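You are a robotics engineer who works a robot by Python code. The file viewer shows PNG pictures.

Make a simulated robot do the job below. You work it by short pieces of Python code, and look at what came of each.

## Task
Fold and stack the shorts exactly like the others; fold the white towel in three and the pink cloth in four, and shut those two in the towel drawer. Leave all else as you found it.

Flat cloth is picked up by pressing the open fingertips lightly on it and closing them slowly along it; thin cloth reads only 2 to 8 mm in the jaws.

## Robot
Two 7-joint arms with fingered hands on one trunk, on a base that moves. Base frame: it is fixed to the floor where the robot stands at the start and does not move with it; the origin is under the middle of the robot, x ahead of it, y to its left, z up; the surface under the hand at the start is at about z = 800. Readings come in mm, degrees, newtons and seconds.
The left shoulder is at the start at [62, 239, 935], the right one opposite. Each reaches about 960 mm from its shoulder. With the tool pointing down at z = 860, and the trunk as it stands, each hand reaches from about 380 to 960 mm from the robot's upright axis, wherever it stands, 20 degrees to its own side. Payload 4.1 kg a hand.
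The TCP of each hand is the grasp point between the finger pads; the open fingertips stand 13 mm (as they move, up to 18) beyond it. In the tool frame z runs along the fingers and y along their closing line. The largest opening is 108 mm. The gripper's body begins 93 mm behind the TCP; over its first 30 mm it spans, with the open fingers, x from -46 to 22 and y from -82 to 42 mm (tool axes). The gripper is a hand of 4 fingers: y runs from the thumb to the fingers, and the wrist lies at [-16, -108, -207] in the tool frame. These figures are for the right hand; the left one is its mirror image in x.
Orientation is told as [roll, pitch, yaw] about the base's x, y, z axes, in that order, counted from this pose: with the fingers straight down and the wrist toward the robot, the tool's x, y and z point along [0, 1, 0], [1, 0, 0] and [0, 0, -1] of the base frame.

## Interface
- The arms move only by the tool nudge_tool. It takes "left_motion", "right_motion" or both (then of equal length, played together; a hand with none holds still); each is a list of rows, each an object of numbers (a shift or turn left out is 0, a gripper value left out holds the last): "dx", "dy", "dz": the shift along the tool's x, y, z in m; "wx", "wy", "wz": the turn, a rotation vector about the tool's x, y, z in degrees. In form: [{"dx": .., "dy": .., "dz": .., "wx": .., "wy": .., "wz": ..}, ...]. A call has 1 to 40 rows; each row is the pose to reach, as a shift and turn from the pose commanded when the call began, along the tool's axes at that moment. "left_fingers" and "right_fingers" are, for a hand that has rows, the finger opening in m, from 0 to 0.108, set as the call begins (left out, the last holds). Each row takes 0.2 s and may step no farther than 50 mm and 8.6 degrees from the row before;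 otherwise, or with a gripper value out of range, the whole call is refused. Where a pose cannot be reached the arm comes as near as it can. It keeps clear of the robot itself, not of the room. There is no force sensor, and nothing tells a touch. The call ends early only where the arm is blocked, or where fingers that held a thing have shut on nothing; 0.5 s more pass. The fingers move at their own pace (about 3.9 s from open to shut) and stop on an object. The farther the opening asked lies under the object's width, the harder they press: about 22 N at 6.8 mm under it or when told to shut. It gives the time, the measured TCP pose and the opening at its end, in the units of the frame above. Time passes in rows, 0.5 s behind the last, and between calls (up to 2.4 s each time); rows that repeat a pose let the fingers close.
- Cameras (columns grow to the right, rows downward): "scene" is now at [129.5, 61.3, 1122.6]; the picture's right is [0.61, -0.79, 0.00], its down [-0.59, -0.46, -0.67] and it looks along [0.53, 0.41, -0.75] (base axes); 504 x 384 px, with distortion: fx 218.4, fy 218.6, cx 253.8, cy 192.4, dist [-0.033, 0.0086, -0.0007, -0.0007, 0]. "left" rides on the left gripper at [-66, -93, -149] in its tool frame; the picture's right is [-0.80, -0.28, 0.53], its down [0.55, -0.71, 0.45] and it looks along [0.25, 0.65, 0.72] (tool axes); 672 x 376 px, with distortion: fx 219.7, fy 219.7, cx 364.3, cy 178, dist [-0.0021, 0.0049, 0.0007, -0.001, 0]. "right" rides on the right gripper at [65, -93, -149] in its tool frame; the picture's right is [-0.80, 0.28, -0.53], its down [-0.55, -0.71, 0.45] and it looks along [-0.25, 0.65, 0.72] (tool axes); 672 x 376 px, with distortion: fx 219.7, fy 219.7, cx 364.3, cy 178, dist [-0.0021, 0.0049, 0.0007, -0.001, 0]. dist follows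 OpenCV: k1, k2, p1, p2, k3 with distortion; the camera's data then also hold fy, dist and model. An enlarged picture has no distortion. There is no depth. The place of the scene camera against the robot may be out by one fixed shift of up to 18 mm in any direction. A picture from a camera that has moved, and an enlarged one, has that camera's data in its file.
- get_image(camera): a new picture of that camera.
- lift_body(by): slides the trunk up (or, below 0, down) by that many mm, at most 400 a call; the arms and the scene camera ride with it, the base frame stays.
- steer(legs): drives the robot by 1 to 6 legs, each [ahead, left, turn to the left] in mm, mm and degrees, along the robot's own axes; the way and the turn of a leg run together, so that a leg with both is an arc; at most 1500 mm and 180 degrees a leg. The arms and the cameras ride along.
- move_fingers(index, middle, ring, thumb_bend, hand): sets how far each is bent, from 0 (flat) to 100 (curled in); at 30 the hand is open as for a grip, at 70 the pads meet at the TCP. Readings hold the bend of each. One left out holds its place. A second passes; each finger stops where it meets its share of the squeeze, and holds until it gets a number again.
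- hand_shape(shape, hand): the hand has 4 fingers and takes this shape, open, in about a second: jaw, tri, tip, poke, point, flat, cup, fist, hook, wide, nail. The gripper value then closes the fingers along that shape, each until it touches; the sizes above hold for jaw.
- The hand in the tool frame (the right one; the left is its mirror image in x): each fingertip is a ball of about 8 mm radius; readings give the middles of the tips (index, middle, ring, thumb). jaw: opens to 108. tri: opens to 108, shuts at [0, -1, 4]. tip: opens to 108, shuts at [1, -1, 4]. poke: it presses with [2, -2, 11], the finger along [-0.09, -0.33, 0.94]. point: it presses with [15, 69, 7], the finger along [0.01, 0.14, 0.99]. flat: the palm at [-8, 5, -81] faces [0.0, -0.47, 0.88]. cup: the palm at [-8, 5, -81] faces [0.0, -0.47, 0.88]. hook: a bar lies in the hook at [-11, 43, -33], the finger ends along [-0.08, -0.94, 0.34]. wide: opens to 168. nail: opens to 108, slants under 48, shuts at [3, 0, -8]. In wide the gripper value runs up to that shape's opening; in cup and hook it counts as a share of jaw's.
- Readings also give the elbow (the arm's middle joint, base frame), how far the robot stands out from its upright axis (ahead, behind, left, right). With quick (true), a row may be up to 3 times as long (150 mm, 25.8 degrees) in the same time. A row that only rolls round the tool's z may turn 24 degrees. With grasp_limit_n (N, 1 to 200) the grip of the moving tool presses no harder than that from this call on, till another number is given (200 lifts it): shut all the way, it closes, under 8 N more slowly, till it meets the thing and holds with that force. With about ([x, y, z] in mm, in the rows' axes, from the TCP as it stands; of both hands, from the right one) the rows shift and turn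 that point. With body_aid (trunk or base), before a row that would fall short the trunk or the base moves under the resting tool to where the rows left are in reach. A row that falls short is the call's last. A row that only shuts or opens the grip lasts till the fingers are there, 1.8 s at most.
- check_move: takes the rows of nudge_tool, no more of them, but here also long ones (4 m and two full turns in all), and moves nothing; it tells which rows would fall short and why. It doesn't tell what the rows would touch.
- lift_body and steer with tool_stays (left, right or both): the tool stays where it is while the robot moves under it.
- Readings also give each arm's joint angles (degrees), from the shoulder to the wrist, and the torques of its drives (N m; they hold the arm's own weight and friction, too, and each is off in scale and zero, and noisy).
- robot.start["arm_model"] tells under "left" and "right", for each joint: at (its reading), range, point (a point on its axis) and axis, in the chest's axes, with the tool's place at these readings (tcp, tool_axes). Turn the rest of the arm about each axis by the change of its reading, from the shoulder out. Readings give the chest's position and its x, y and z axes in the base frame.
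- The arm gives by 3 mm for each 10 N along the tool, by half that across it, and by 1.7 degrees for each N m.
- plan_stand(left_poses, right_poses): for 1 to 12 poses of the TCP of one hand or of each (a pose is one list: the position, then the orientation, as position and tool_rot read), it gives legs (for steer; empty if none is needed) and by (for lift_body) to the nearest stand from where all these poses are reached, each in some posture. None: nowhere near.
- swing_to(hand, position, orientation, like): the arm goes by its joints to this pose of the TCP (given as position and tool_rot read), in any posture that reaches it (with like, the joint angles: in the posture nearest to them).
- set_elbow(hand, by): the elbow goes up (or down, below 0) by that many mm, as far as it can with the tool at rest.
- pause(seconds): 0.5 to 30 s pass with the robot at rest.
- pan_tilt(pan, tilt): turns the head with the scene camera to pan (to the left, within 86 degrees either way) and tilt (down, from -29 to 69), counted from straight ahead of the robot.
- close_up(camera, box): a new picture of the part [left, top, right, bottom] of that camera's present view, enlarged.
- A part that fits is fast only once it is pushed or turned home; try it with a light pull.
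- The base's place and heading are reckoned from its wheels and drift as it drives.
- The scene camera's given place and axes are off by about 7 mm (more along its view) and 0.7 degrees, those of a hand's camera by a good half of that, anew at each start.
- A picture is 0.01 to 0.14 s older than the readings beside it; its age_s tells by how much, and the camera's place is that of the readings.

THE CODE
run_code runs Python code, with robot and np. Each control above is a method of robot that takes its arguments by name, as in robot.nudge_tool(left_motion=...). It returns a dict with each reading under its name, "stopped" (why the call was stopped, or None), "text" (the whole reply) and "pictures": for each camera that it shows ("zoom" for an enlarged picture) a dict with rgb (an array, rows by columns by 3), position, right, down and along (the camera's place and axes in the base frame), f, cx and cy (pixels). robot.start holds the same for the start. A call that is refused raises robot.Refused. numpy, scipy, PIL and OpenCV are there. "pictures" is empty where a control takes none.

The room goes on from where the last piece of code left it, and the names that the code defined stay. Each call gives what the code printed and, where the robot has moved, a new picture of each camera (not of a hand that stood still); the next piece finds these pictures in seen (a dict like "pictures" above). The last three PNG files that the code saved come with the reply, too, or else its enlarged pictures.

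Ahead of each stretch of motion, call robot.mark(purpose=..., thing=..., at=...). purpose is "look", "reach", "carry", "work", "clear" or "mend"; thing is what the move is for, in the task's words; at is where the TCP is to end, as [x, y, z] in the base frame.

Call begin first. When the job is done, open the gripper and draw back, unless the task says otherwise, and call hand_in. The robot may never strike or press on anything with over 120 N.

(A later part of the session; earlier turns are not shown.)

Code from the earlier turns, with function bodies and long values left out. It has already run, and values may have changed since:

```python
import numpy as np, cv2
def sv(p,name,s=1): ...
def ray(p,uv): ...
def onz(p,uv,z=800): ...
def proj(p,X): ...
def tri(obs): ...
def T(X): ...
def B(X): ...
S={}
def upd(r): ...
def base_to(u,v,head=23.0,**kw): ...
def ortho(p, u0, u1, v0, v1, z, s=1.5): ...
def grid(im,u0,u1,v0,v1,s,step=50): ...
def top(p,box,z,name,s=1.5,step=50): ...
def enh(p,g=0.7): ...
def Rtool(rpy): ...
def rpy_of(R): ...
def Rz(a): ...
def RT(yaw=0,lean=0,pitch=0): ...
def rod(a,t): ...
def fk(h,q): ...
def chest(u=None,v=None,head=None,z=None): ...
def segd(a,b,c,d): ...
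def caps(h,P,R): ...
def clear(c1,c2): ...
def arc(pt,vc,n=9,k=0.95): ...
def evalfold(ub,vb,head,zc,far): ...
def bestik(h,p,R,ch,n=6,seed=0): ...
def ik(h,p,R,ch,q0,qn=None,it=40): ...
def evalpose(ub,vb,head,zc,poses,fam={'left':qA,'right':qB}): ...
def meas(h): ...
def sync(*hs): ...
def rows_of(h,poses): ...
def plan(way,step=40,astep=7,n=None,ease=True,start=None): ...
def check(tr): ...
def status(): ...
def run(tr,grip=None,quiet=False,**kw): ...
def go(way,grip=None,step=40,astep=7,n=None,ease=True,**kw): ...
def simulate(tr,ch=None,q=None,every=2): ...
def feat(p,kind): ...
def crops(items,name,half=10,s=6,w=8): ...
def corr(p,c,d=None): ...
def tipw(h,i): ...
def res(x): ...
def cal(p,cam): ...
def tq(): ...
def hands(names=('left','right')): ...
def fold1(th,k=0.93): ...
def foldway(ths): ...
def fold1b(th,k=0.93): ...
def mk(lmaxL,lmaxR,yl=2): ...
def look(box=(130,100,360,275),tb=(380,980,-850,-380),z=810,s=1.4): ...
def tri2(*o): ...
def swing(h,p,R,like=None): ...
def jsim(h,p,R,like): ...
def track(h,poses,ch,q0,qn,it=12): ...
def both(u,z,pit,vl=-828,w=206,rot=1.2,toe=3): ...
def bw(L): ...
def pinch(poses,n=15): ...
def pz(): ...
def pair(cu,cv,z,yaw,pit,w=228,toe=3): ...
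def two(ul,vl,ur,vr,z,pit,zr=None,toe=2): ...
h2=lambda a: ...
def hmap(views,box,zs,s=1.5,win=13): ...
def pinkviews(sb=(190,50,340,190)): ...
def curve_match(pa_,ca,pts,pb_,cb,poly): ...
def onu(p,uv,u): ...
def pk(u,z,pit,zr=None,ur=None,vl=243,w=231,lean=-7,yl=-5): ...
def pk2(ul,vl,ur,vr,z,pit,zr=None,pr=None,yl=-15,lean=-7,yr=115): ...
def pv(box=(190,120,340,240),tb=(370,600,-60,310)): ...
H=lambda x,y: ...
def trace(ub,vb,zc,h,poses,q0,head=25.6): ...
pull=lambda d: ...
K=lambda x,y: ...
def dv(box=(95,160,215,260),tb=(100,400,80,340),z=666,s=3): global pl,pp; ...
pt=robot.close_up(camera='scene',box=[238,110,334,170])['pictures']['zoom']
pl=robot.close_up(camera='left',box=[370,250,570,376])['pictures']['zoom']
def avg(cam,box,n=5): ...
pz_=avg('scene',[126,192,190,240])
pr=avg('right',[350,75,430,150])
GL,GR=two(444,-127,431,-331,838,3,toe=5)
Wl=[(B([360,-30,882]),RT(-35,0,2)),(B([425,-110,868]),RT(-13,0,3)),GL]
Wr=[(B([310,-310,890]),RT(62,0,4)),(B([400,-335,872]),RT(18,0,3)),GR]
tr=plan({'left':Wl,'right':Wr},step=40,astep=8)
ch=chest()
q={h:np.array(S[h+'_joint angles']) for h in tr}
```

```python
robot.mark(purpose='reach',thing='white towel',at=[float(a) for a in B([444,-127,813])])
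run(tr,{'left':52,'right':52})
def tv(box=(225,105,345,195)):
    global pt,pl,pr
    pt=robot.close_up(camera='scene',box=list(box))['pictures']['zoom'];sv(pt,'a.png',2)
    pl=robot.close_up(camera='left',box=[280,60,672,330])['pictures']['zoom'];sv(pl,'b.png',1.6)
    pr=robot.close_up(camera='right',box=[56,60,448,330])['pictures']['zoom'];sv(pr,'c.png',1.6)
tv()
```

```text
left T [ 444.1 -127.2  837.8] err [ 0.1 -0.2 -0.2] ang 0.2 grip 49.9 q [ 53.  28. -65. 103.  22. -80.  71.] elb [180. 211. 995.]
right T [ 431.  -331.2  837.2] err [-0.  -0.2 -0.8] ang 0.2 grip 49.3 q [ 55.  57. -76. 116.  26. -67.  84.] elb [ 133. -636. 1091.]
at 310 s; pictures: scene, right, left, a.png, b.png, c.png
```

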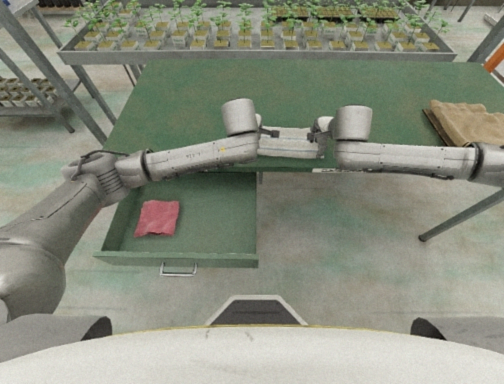

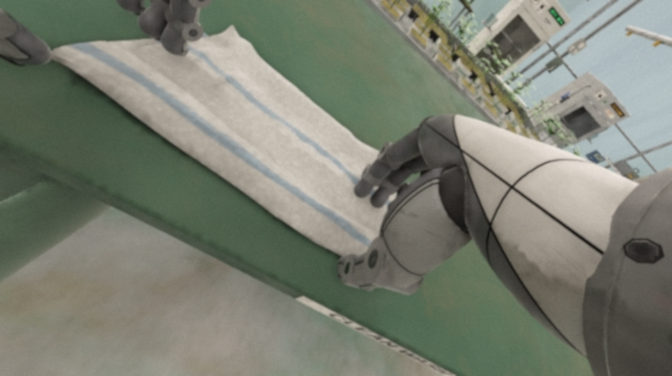

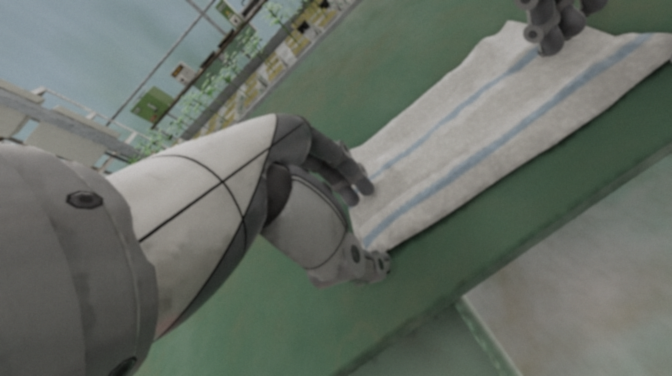

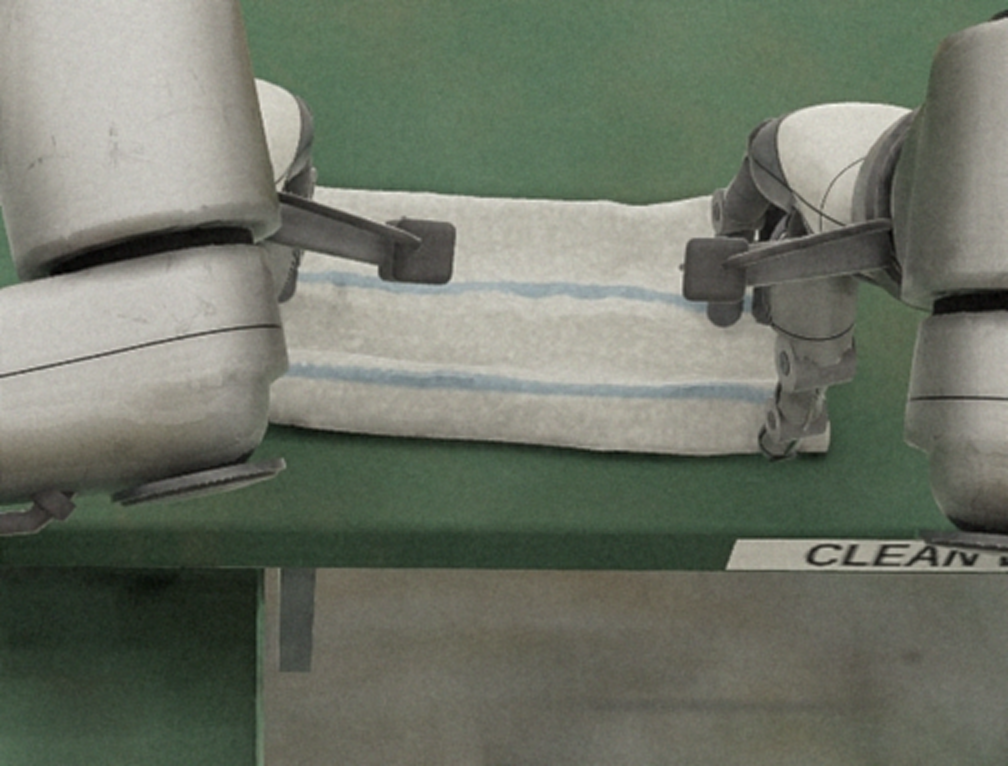

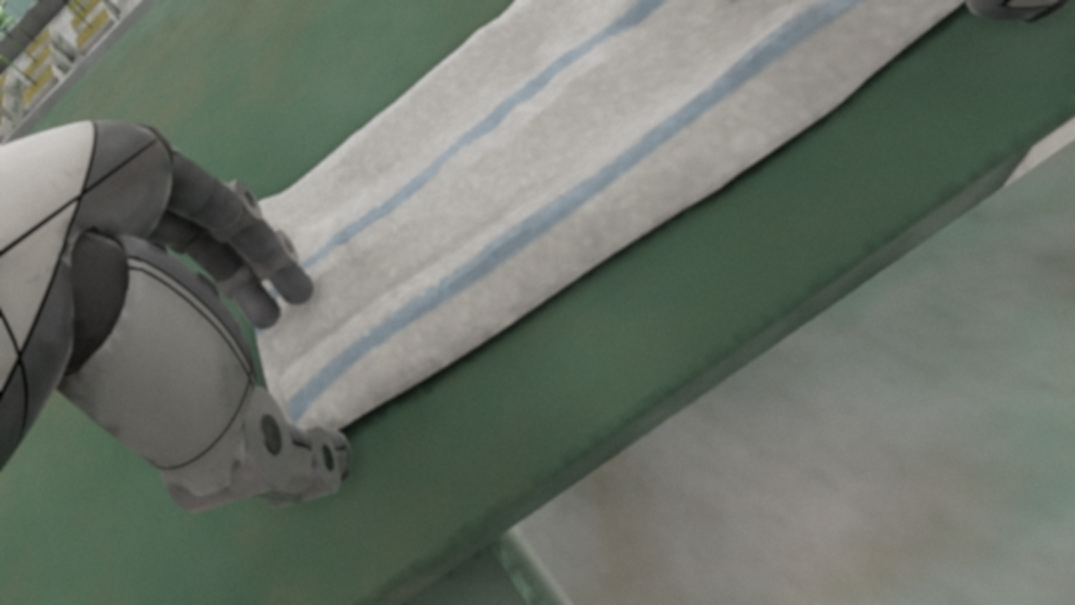

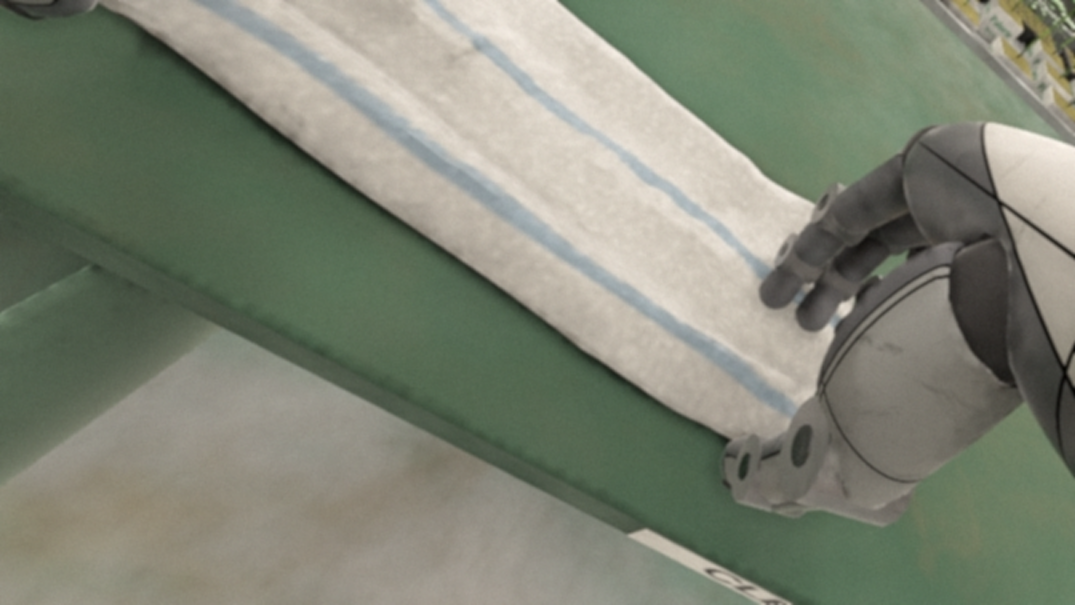

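```python
print('scene',T(onz(cal(pt,'scene'),[H(272,423),H(450,442),H(700,456),H(828,452)],806)).round().tolist())
print('left',T(onz(cal(pl,'left'),[K(345,428),K(480,348),K(835,105),K(960,5)],806)).round().tolist())
print('right',T(onz(cal(pr,'right'),[K(110,10),K(300,160),K(670,410),K(725,437)],806)).round().tolist())
for h in('left','right'):
    p,R=meas(h);print(h,T(p+np.array(S[h+'_fingertips'])@R.T).round().tolist())
```

```text
scene [[424.0, -137.0, 806.0], [415.0, -210.0, 806.0], [408.0, -312.0, 806.0], [411.0, -364.0, 806.0]]
left [[427.0, -120.0, 806.0], [419.0, -181.0, 806.0], [411.0, -313.0, 806.0], [412.0, -357.0, 806.0]]
right [[428.0, -105.0, 806.0], [418.0, -169.0, 806.0], [410.0, -312.0, 806.0], [412.0, -336.0, 806.0]]
left [[476.0, -141.0, 835.0], [478.0, -123.0, 834.0], [482.0, -105.0, 839.0], [413.0, -119.0, 834.0]]
right [[464.0, -321.0, 835.0], [465.0, -340.0, 835.0], [466.0, -359.0, 839.0], [397.0, -336.0, 833.0]]
at 310 s; pictures: none, as the robot has not moved
```

```python
G=lambda z,pit=3:two(446,-129,432,-331,z,pit,toe=5)
robot.mark(purpose='reach',thing='white towel',at=[float(a) for a in G(812.5)[0][0]])
run(bw([G(826),G(817),G(812.3)]),{'left':54,'right':54},quiet=True)
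a=G(812.3);pinch({'left':a[0],'right':a[1]},11)
tv();print(S['left_fingertips'],S['right_fingertips'])
```

```text
left T [ 446.6 -130.   815.9] err [ 0.6 -1.   3.6] ang 0.3 grip 0.0 q [ 51.  27. -66. 100.  20. -77.  71.] elb [175. 206. 984.]
right T [ 432.3 -330.   815.8] err [0.3 1.  3.5] ang 0.1 grip 0.0 q [ 53.  56. -78. 114.  23. -66.  85.] elb [ 134. -631. 1079.]
[[-8.5, 2.9, 4.8], [10.7, 7.1, 4.4], [28.0, 0.5, -0.1], [-0.4, -12.6, 4.3]] [[9.5, 3.2, 4.9], [-10.7, 3.7, 4.5], [-27.7, 0.6, 0.6], [-0.7, -11.9, 3.5]]
at 316 s; pictures: scene, right, left, a.png, b.png, c.png
```

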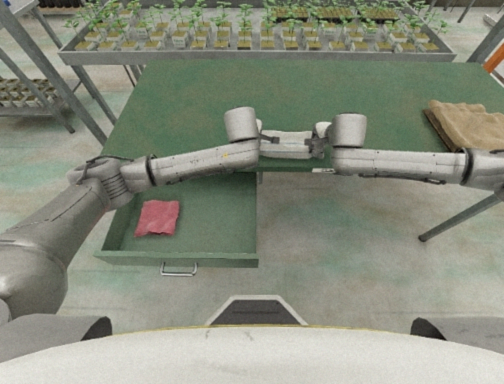

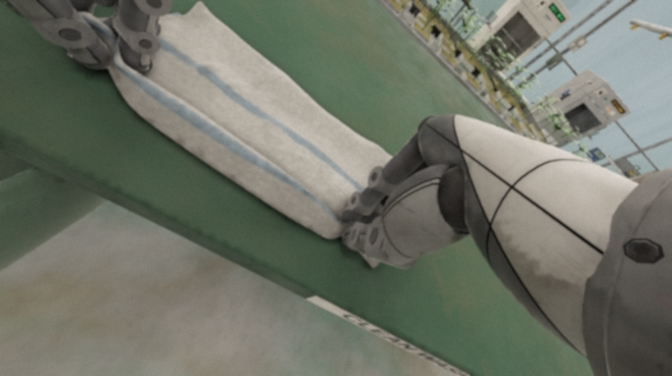

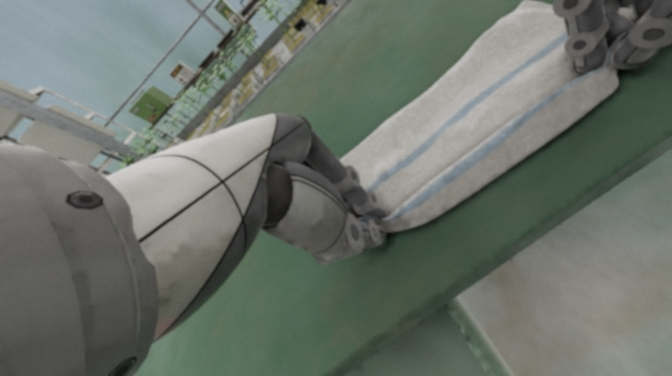

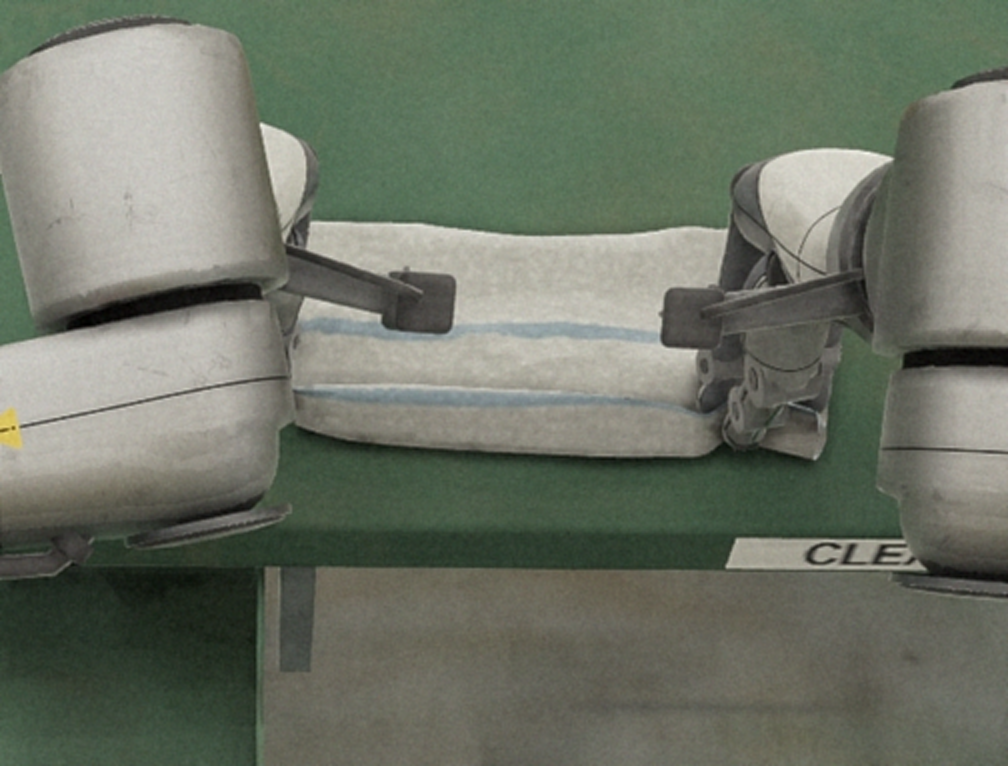

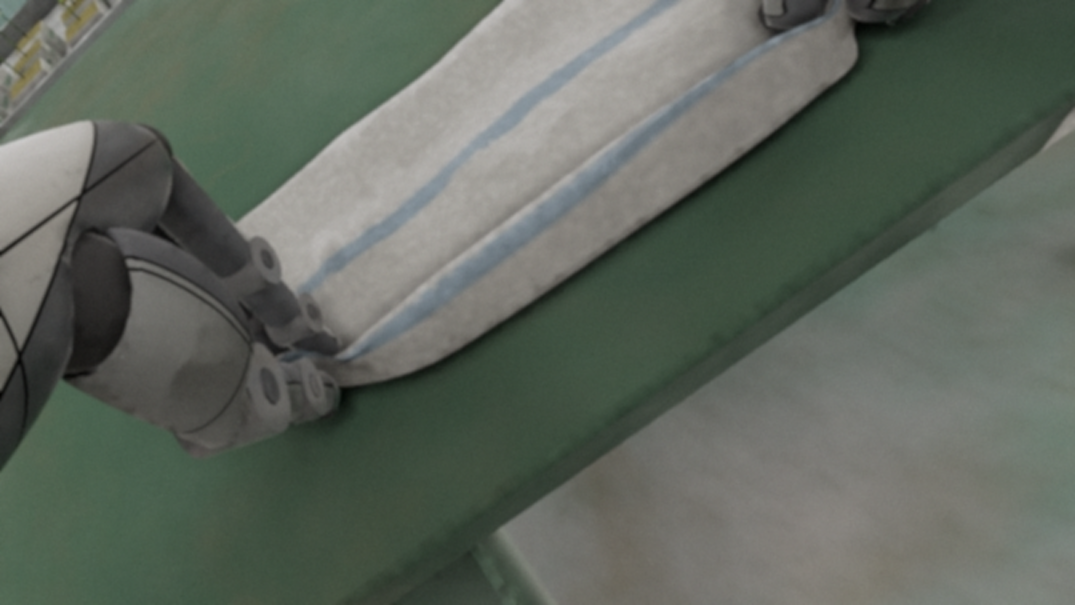

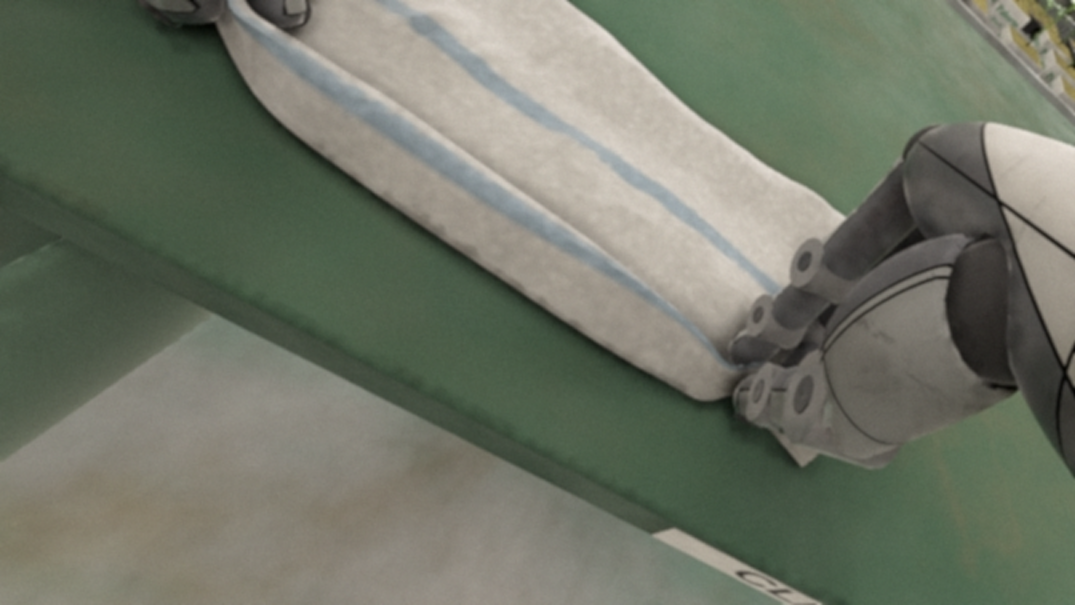

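```python
L=[two(452,-129,439,-331,850,2,toe=5),two(462,-125,454,-327,905,0,toe=5),two(440,-110,438,-312,950,-3,toe=5)]
robot.mark(purpose='carry',thing='white towel',at=[float(a) for a in B([285,116,690])])
go(bw(L),step=25)
pt=robot.close_up(camera='scene',box=[205,70,355,195])['pictures']['zoom'];sv(pt,'a.png',2)
sv(robot.get_image(camera='left')['pictures']['left'],'b.png',1.6);sv(robot.get_image(camera='right')['pictures']['right'],'c.png',1.6)
```

```text
left T [ 440.6 -110.5  950.3] err [ 0.6 -0.5  0.3] ang 0.1 grip 0.0 q [ 62.  31. -56. 109.  38. -94.  71.] elb [ 211.  214. 1056.]
right T [ 438.5 -311.7  950. ] err [0.5 0.3 0. ] ang 0.2 grip 0.0 q [ 69.  60. -72. 119.  50. -72.  76.] elb [ 160. -629. 1172.]
at 320 s; pictures: scene, right, left, a.png, b.png, c.png
```

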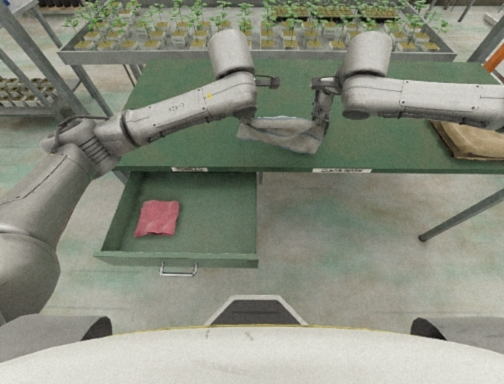

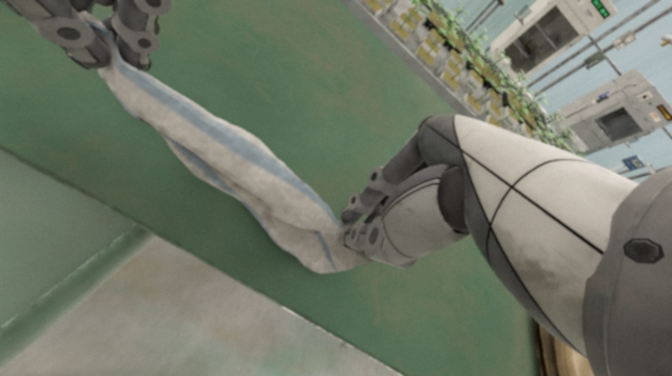

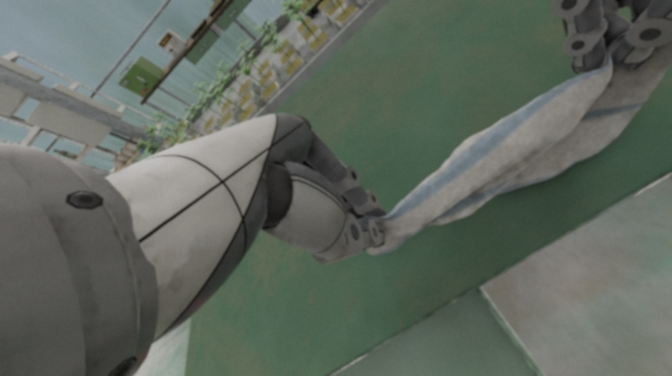

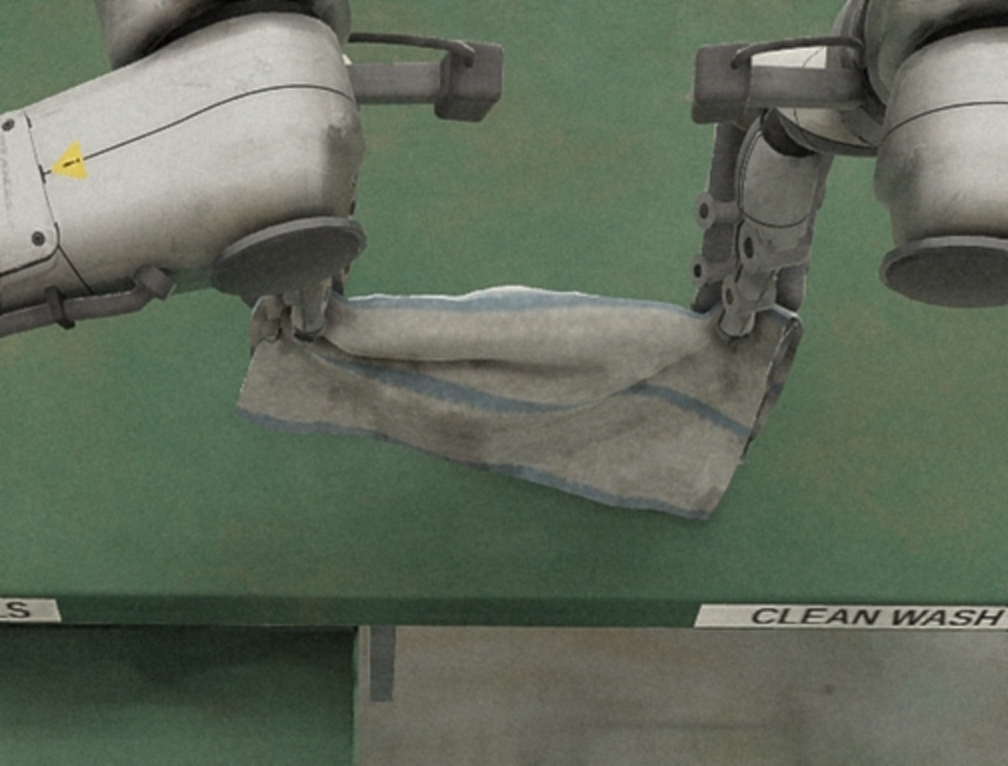

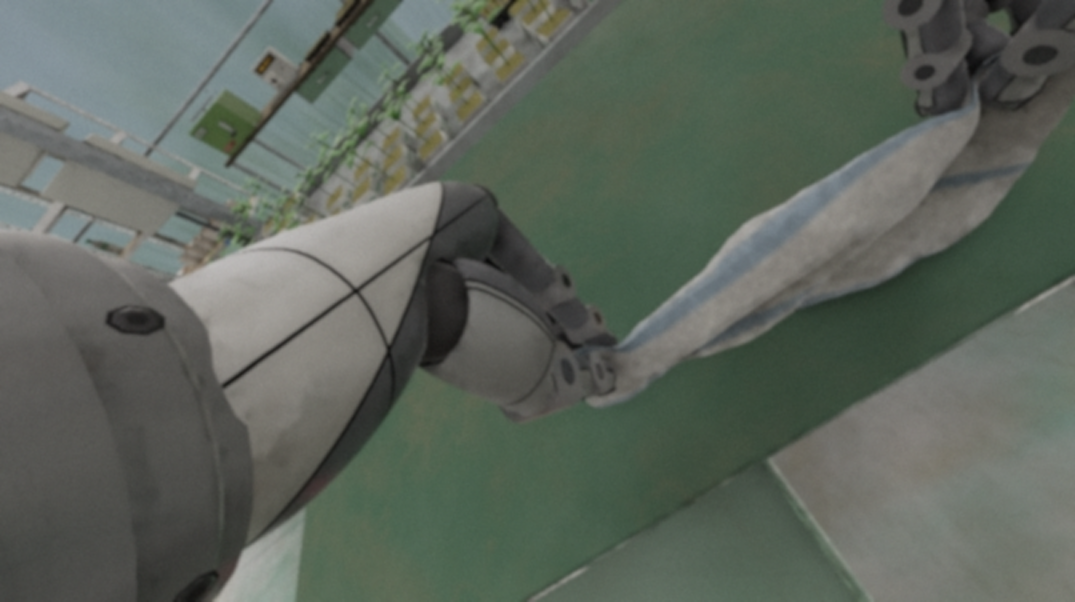

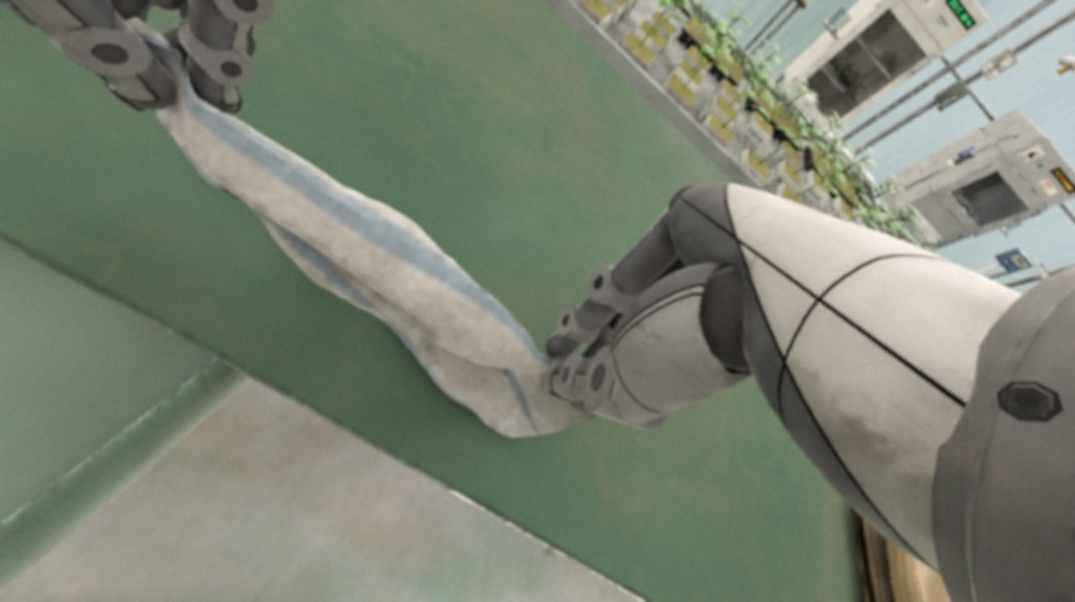

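```python
c=cal(pt,'scene')
for q in[(238,410),(380,437),(500,470),(708,518),(746,438),(330,362),(560,408)]:
    print(q,[T(onz(c,[H(*q)],z))[0].round().tolist() for z in(825,850,875,900)])
sv(enh(avg('scene',[228,105,338,170]),.7),'a.png',2)
pl=robot.close_up(camera='left',box=[340,40,672,290])['pictures']['zoom'];sv(enh(pl,.8),'b.png',1.8)
pr=robot.close_up(camera='right',box=[70,20,400,290])['pictures']['zoom'];sv(enh(pr,1),'c.png',1.8)
```

```text
(238, 410) [[492.0, -62.0, 825.0], [466.0, -65.0, 850.0], [439.0, -68.0, 875.0], [413.0, -72.0, 900.0]]
(380, 437) [[471.0, -145.0, 825.0], [445.0, -145.0, 850.0], [420.0, -144.0, 875.0], [395.0, -144.0, 900.0]]
(500, 470) [[446.0, -213.0, 825.0], [421.0, -210.0, 850.0], [397.0, -206.0, 875.0], [373.0, -203.0, 900.0]]
(708, 518) [[411.0, -326.0, 825.0], [388.0, -318.0, 850.0], [365.0, -309.0, 875.0], [343.0, -300.0, 900.0]]
(746, 438) [[472.0, -356.0, 825.0], [447.0, -346.0, 850.0], [421.0, -336.0, 875.0], [396.0, -326.0, 900.0]]
(330, 362) [[533.0, -115.0, 825.0], [505.0, -116.0, 850.0], [477.0, -117.0, 875.0], [449.0, -118.0, 900.0]]
(560, 408) [[496.0, -251.0, 825.0], [469.0, -246.0, 850.0], [443.0, -240.0, 875.0], [416.0, -235.0, 900.0]]
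at 320 s; pictures: a.png, b.png, c.png
```

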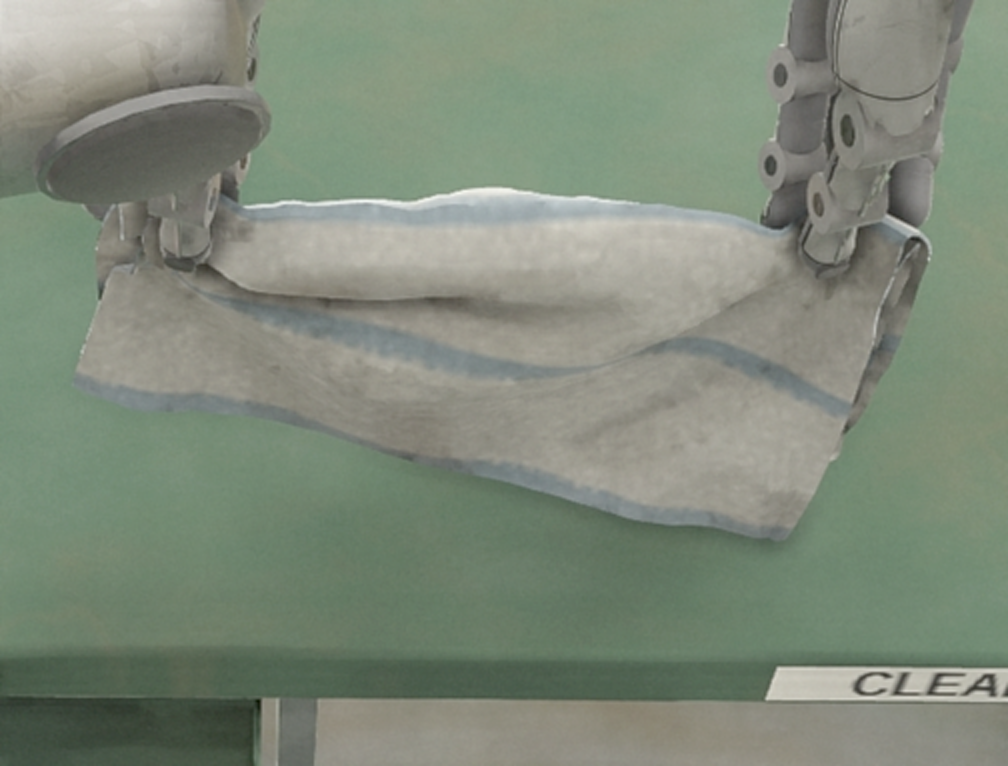

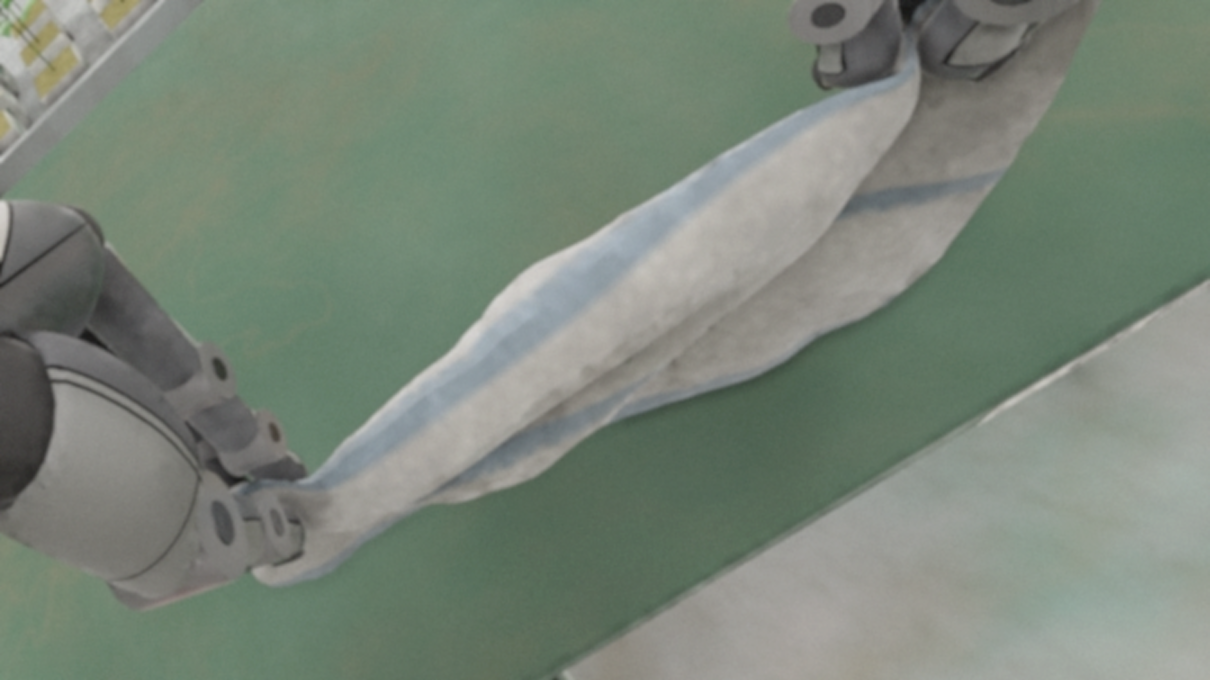

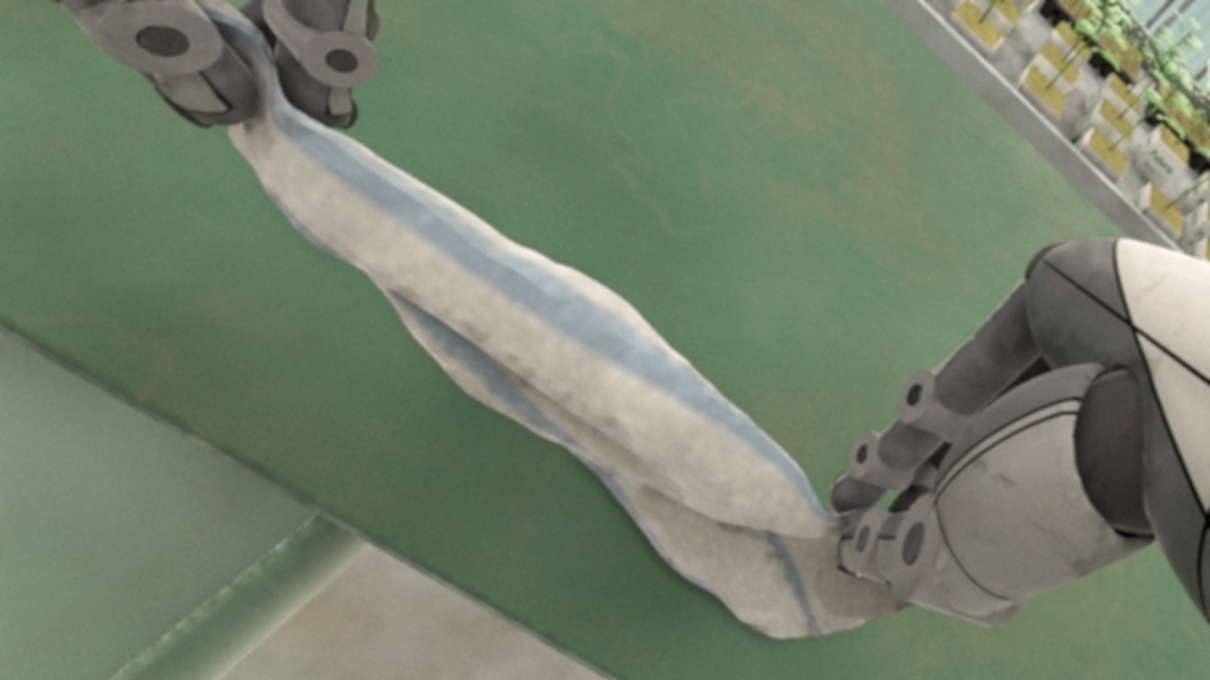

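```python
D=lambda u,z,pit,vr=-84:two(u,vr+202,u,vr,z,pit,toe=5)
L=[D(340,945,-5,-210),D(225,915,-14,-105),D(160,850,-24),D(153,800,-27),D(172,770,-27),D(210,740,-25),D(250,710,-21),D(280,688,-18)]
tr=plan(bw(L),step=30,astep=6);print(len(tr['left']));c_=check(tr)
ch=chest();q={h:np.array(S[h+'_joint angles']) for h in tr}
for i in range(0,len(tr['left']),2):
    cp={};el=[]
    for h in tr:
        p,R=tr[h][i];q[h],e,P=ik(h,p,R,ch,q[h],it=25);cp[h]=caps(h,P,R);el.append(T(P[3]).round().tolist())
    print(i,T(p).round(),q['left'].round(),q['right'].round(),round(clear(cp['left'],cp['right'])),el)
```

```text
23
check: left hand would fall short: row 10, 11, 12, 13, 14, 15 (row 10: joint 4, 6 at its end (1 is at the shoulder); short by 11.0 mm and 0.0 degrees; another posture of the arm reaches the last pose; with body_aid the robot looks for a place from which the rows are in reach)
left fingertips at the last pose, as now bent (base frame): [[206.0, 220.0, 682.0], [202.0, 238.0, 681.0], [193.0, 254.0, 687.0], [190.0, 223.0, 688.0]]
right fingertips at the last pose, as now bent (base frame): [[285.0, 55.0, 682.0], [297.0, 37.0, 682.0], [303.0, 21.0, 686.0], [278.0, 39.0, 688.0]]
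0 [ 428. -301.  950.] [ 62.  35. -59. 112.  41. -92.  73.] [ 69.  59. -73. 120.  49. -74.  78.] 18 [[211.0, 232.0, 1071.0], [168.0, -626.0, 1169.0]]
2 [ 390. -260.  949.] [ 61.  43. -61. 123.  43. -92.  78.] [ 71.  56. -75. 126.  48. -79.  85.] 18 [[191.0, 283.0, 1086.0], [182.0, -607.0, 1166.0]]
4 [ 350. -220.  946.] [ 59.  52. -62. 132.  45. -91.  81.] [ 73.  52. -77. 131.  47. -84.  93.] 18 [[164.0, 330.0, 1102.0], [200.0, -582.0, 1164.0]]
6 [ 309. -178.  941.] [ 56.  60. -62. 139.  48. -88.  82.] [ 76.  46. -80. 134.  50. -88. 100.] 18 [[128.0, 373.0, 1119.0], [221.0, -546.0, 1168.0]]
8 [ 268. -136.  931.] [ 52.  69. -60. 142.  50. -85.  81.] [ 80.  40. -83. 135.  53. -90. 109.] 32 [[83.0, 413.0, 1134.0], [240.0, -502.0, 1173.0]]
10 [ 226. -105.  915.] [ 45.  76. -59. 142.  51. -81.  80.] [ 82.  34. -86. 136.  56. -90. 116.] 64 [[37.0, 441.0, 1146.0], [251.0, -463.0, 1174.0]]
12 [180. -89. 882.] [ 38.  79. -59. 142.  51. -79.  79.] [ 81.  29. -90. 136.  57. -88. 121.] 83 [[4.0, 454.0, 1142.0], [255.0, -438.0, 1155.0]]
14 [156. -84. 832.] [ 33.  76. -62. 142.  48. -78.  77.] [ 76.  27. -94. 133.  55. -85. 121.] 61 [[-3.0, 451.0, 1110.0], [250.0, -432.0, 1119.0]]
16 [165. -84. 778.] [ 30.  70. -65. 141.  44. -76.  74.] [ 72.  26. -97. 126.  51. -80. 117.] 18 [[2.0, 438.0, 1071.0], [240.0, -435.0, 1084.0]]
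18 [209. -84. 741.] [ 31.  66. -67. 131.  41. -72.  71.] [ 69.  25. -99. 117.  48. -76. 111.] 18 [[17.0, 423.0, 1047.0], [235.0, -437.0, 1068.0]]
20 [255. -84. 707.] [ 31.  61. -68. 122.  36. -67.  68.] [  67.   24. -100.  109.   42.  -72.  107.] 18 [[27.0, 406.0, 1023.0], [228.0, -433.0, 1049.0]]
22 [280. -84. 688.] [ 31.  58. -68. 117.  33. -64.  67.] [  65.   23. -100.  103.   39.  -70.  105.] 18 [[32.0, 396.0, 1010.0], [223.0, -430.0, 1036.0]]
at 320 s; pictures: scene
```

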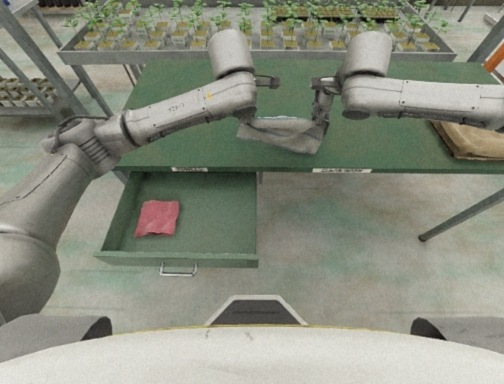

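```python
L=[D(375,944,-13,-200),D(290,908,-26,-100),D(200,848,-33),D(162,798,-33),D(178,770,-31),D(213,740,-27),D(252,710,-22),D(280,688,-18)]
tr=plan(bw(L),step=30,astep=6);print(len(tr['left']));c_=check(tr)
```

```text
22
check: every row is in reach
left fingertips at the last pose, as now bent (base frame): [[206.0, 220.0, 682.0], [202.0, 238.0, 681.0], [193.0, 254.0, 687.0], [190.0, 223.0, 688.0]]
right fingertips at the last pose, as now bent (base frame): [[285.0, 55.0, 682.0], [297.0, 37.0, 682.0], [303.0, 21.0, 686.0], [278.0, 39.0, 688.0]]
at 320 s; pictures: scene
```

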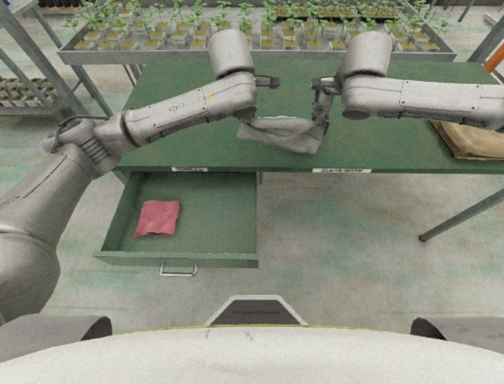

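```python
go(bw(L[:6]),step=30,astep=6)
def wv(box=(125,150,300,285)):
    global pt
    pt=robot.close_up(camera='scene',box=list(box))['pictures']['zoom'];sv(enh(pt,.8),'a.png',2)
    sv(enh(robot.get_image(camera='left')['pictures']['left'],.8),'b.png',1.8);sv(enh(robot.get_image(camera='right')['pictures']['right'],.9),'c.png',1.8)
wv()
```

```text
left T [212.7 118.8 739.9] err [-0.3  0.8 -0.1] ang 0.2 grip 0.0 q [ 21.  57. -50. 130.  43. -84.  61.] elb [-13. 403. 982.]
right T [213.2 -83.8 739.4] err [ 0.2  0.2 -0.6] ang 0.2 grip 0.0 q [ 61.  26. -90. 116.  47. -82. 103.] elb [ 210. -449. 1024.]
at 325 s; pictures: scene, right, left, a.png, b.png, c.png
```

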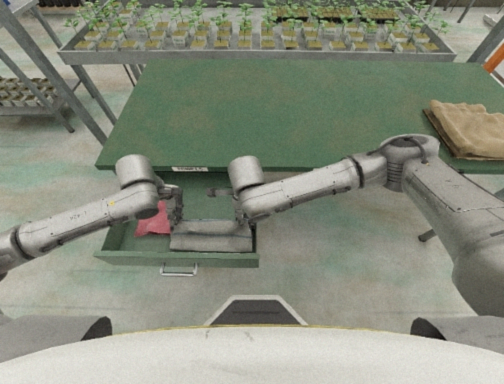

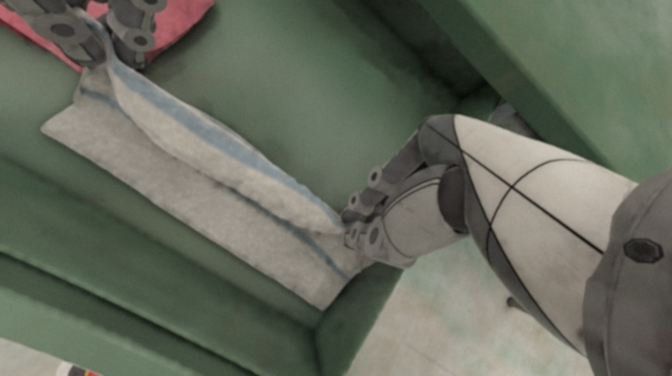

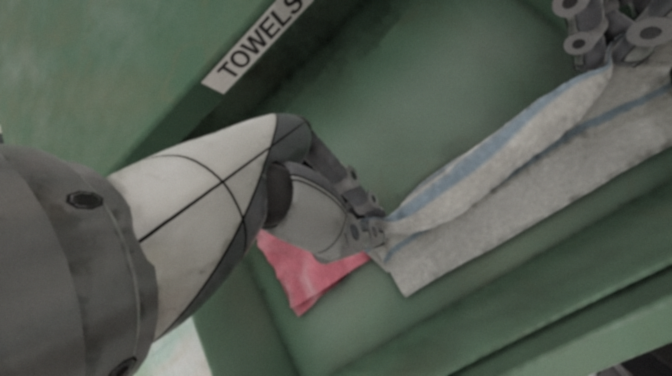

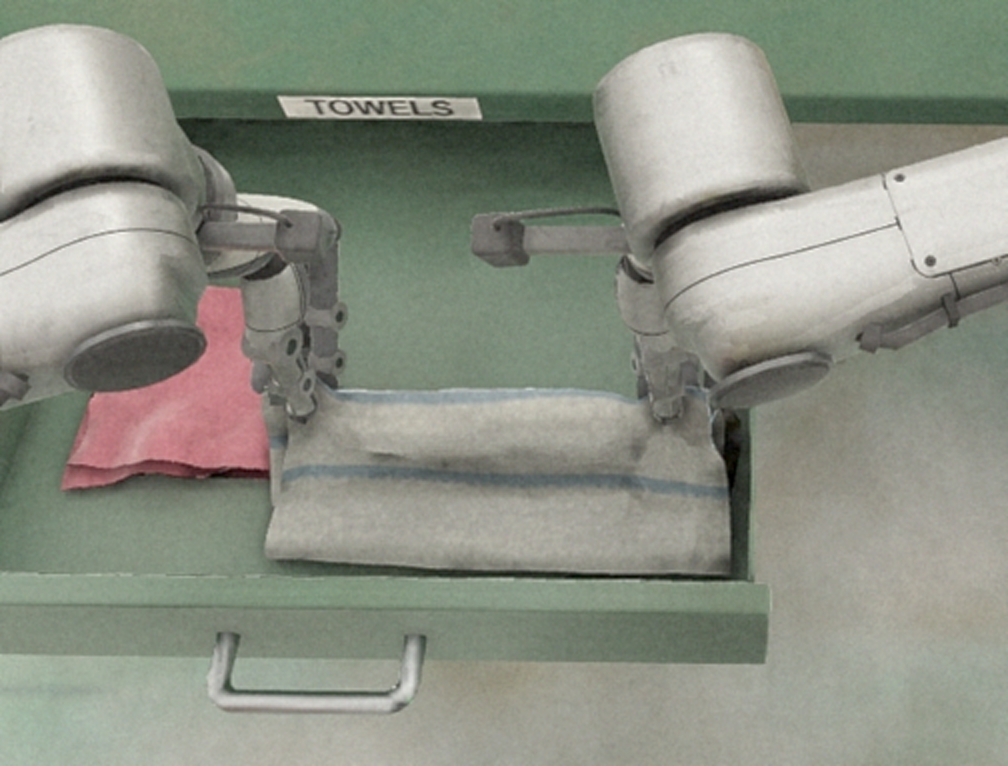

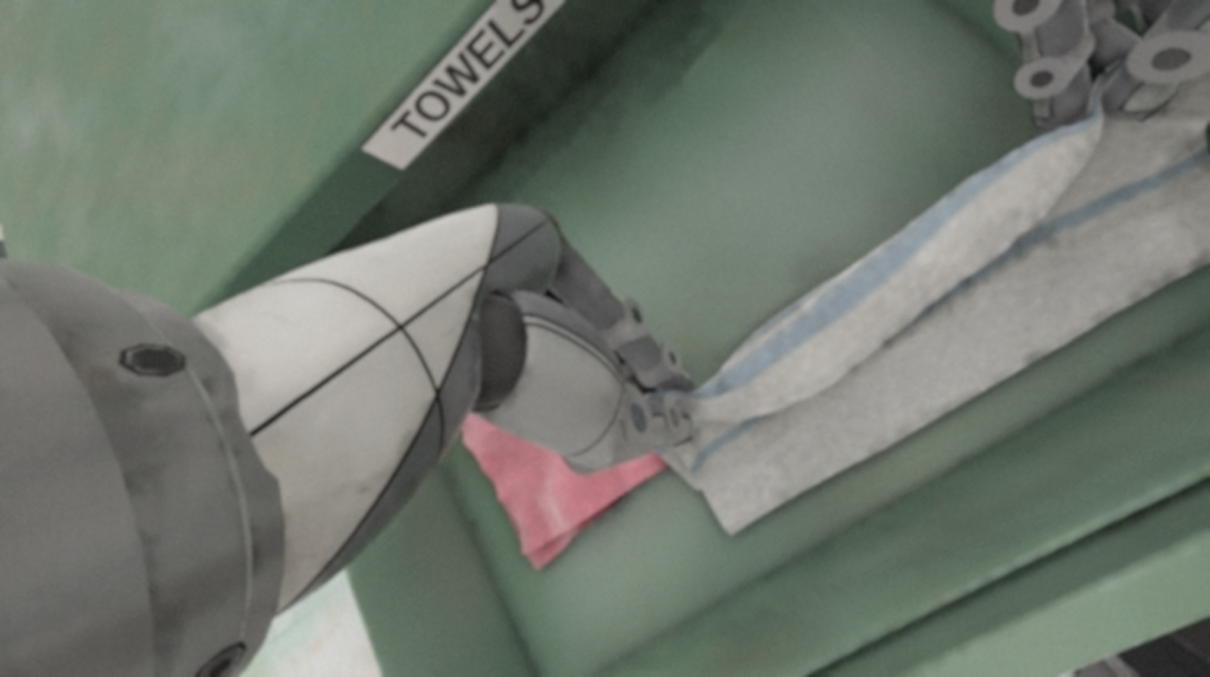

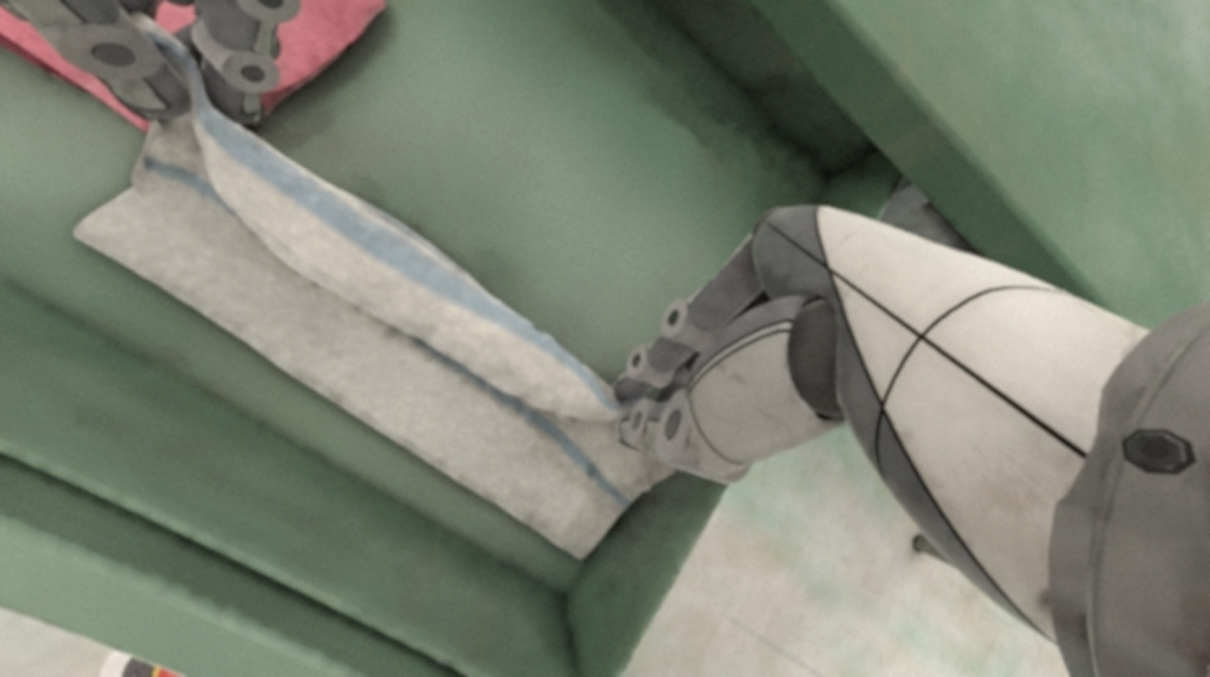

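```python
pt=avg('scene',[160,205,264,265]);sv(enh(pt,.75),'a.png',2.4)
pl=avg('left',[340,180,520,320]);sv(enh(pl,.7),'b.png',1.8)
pr=avg('right',[20,50,380,330]);sv(enh(pr,.9),'c.png',2)
```

```text
at 325 s; pictures: a.png, b.png, c.png
```

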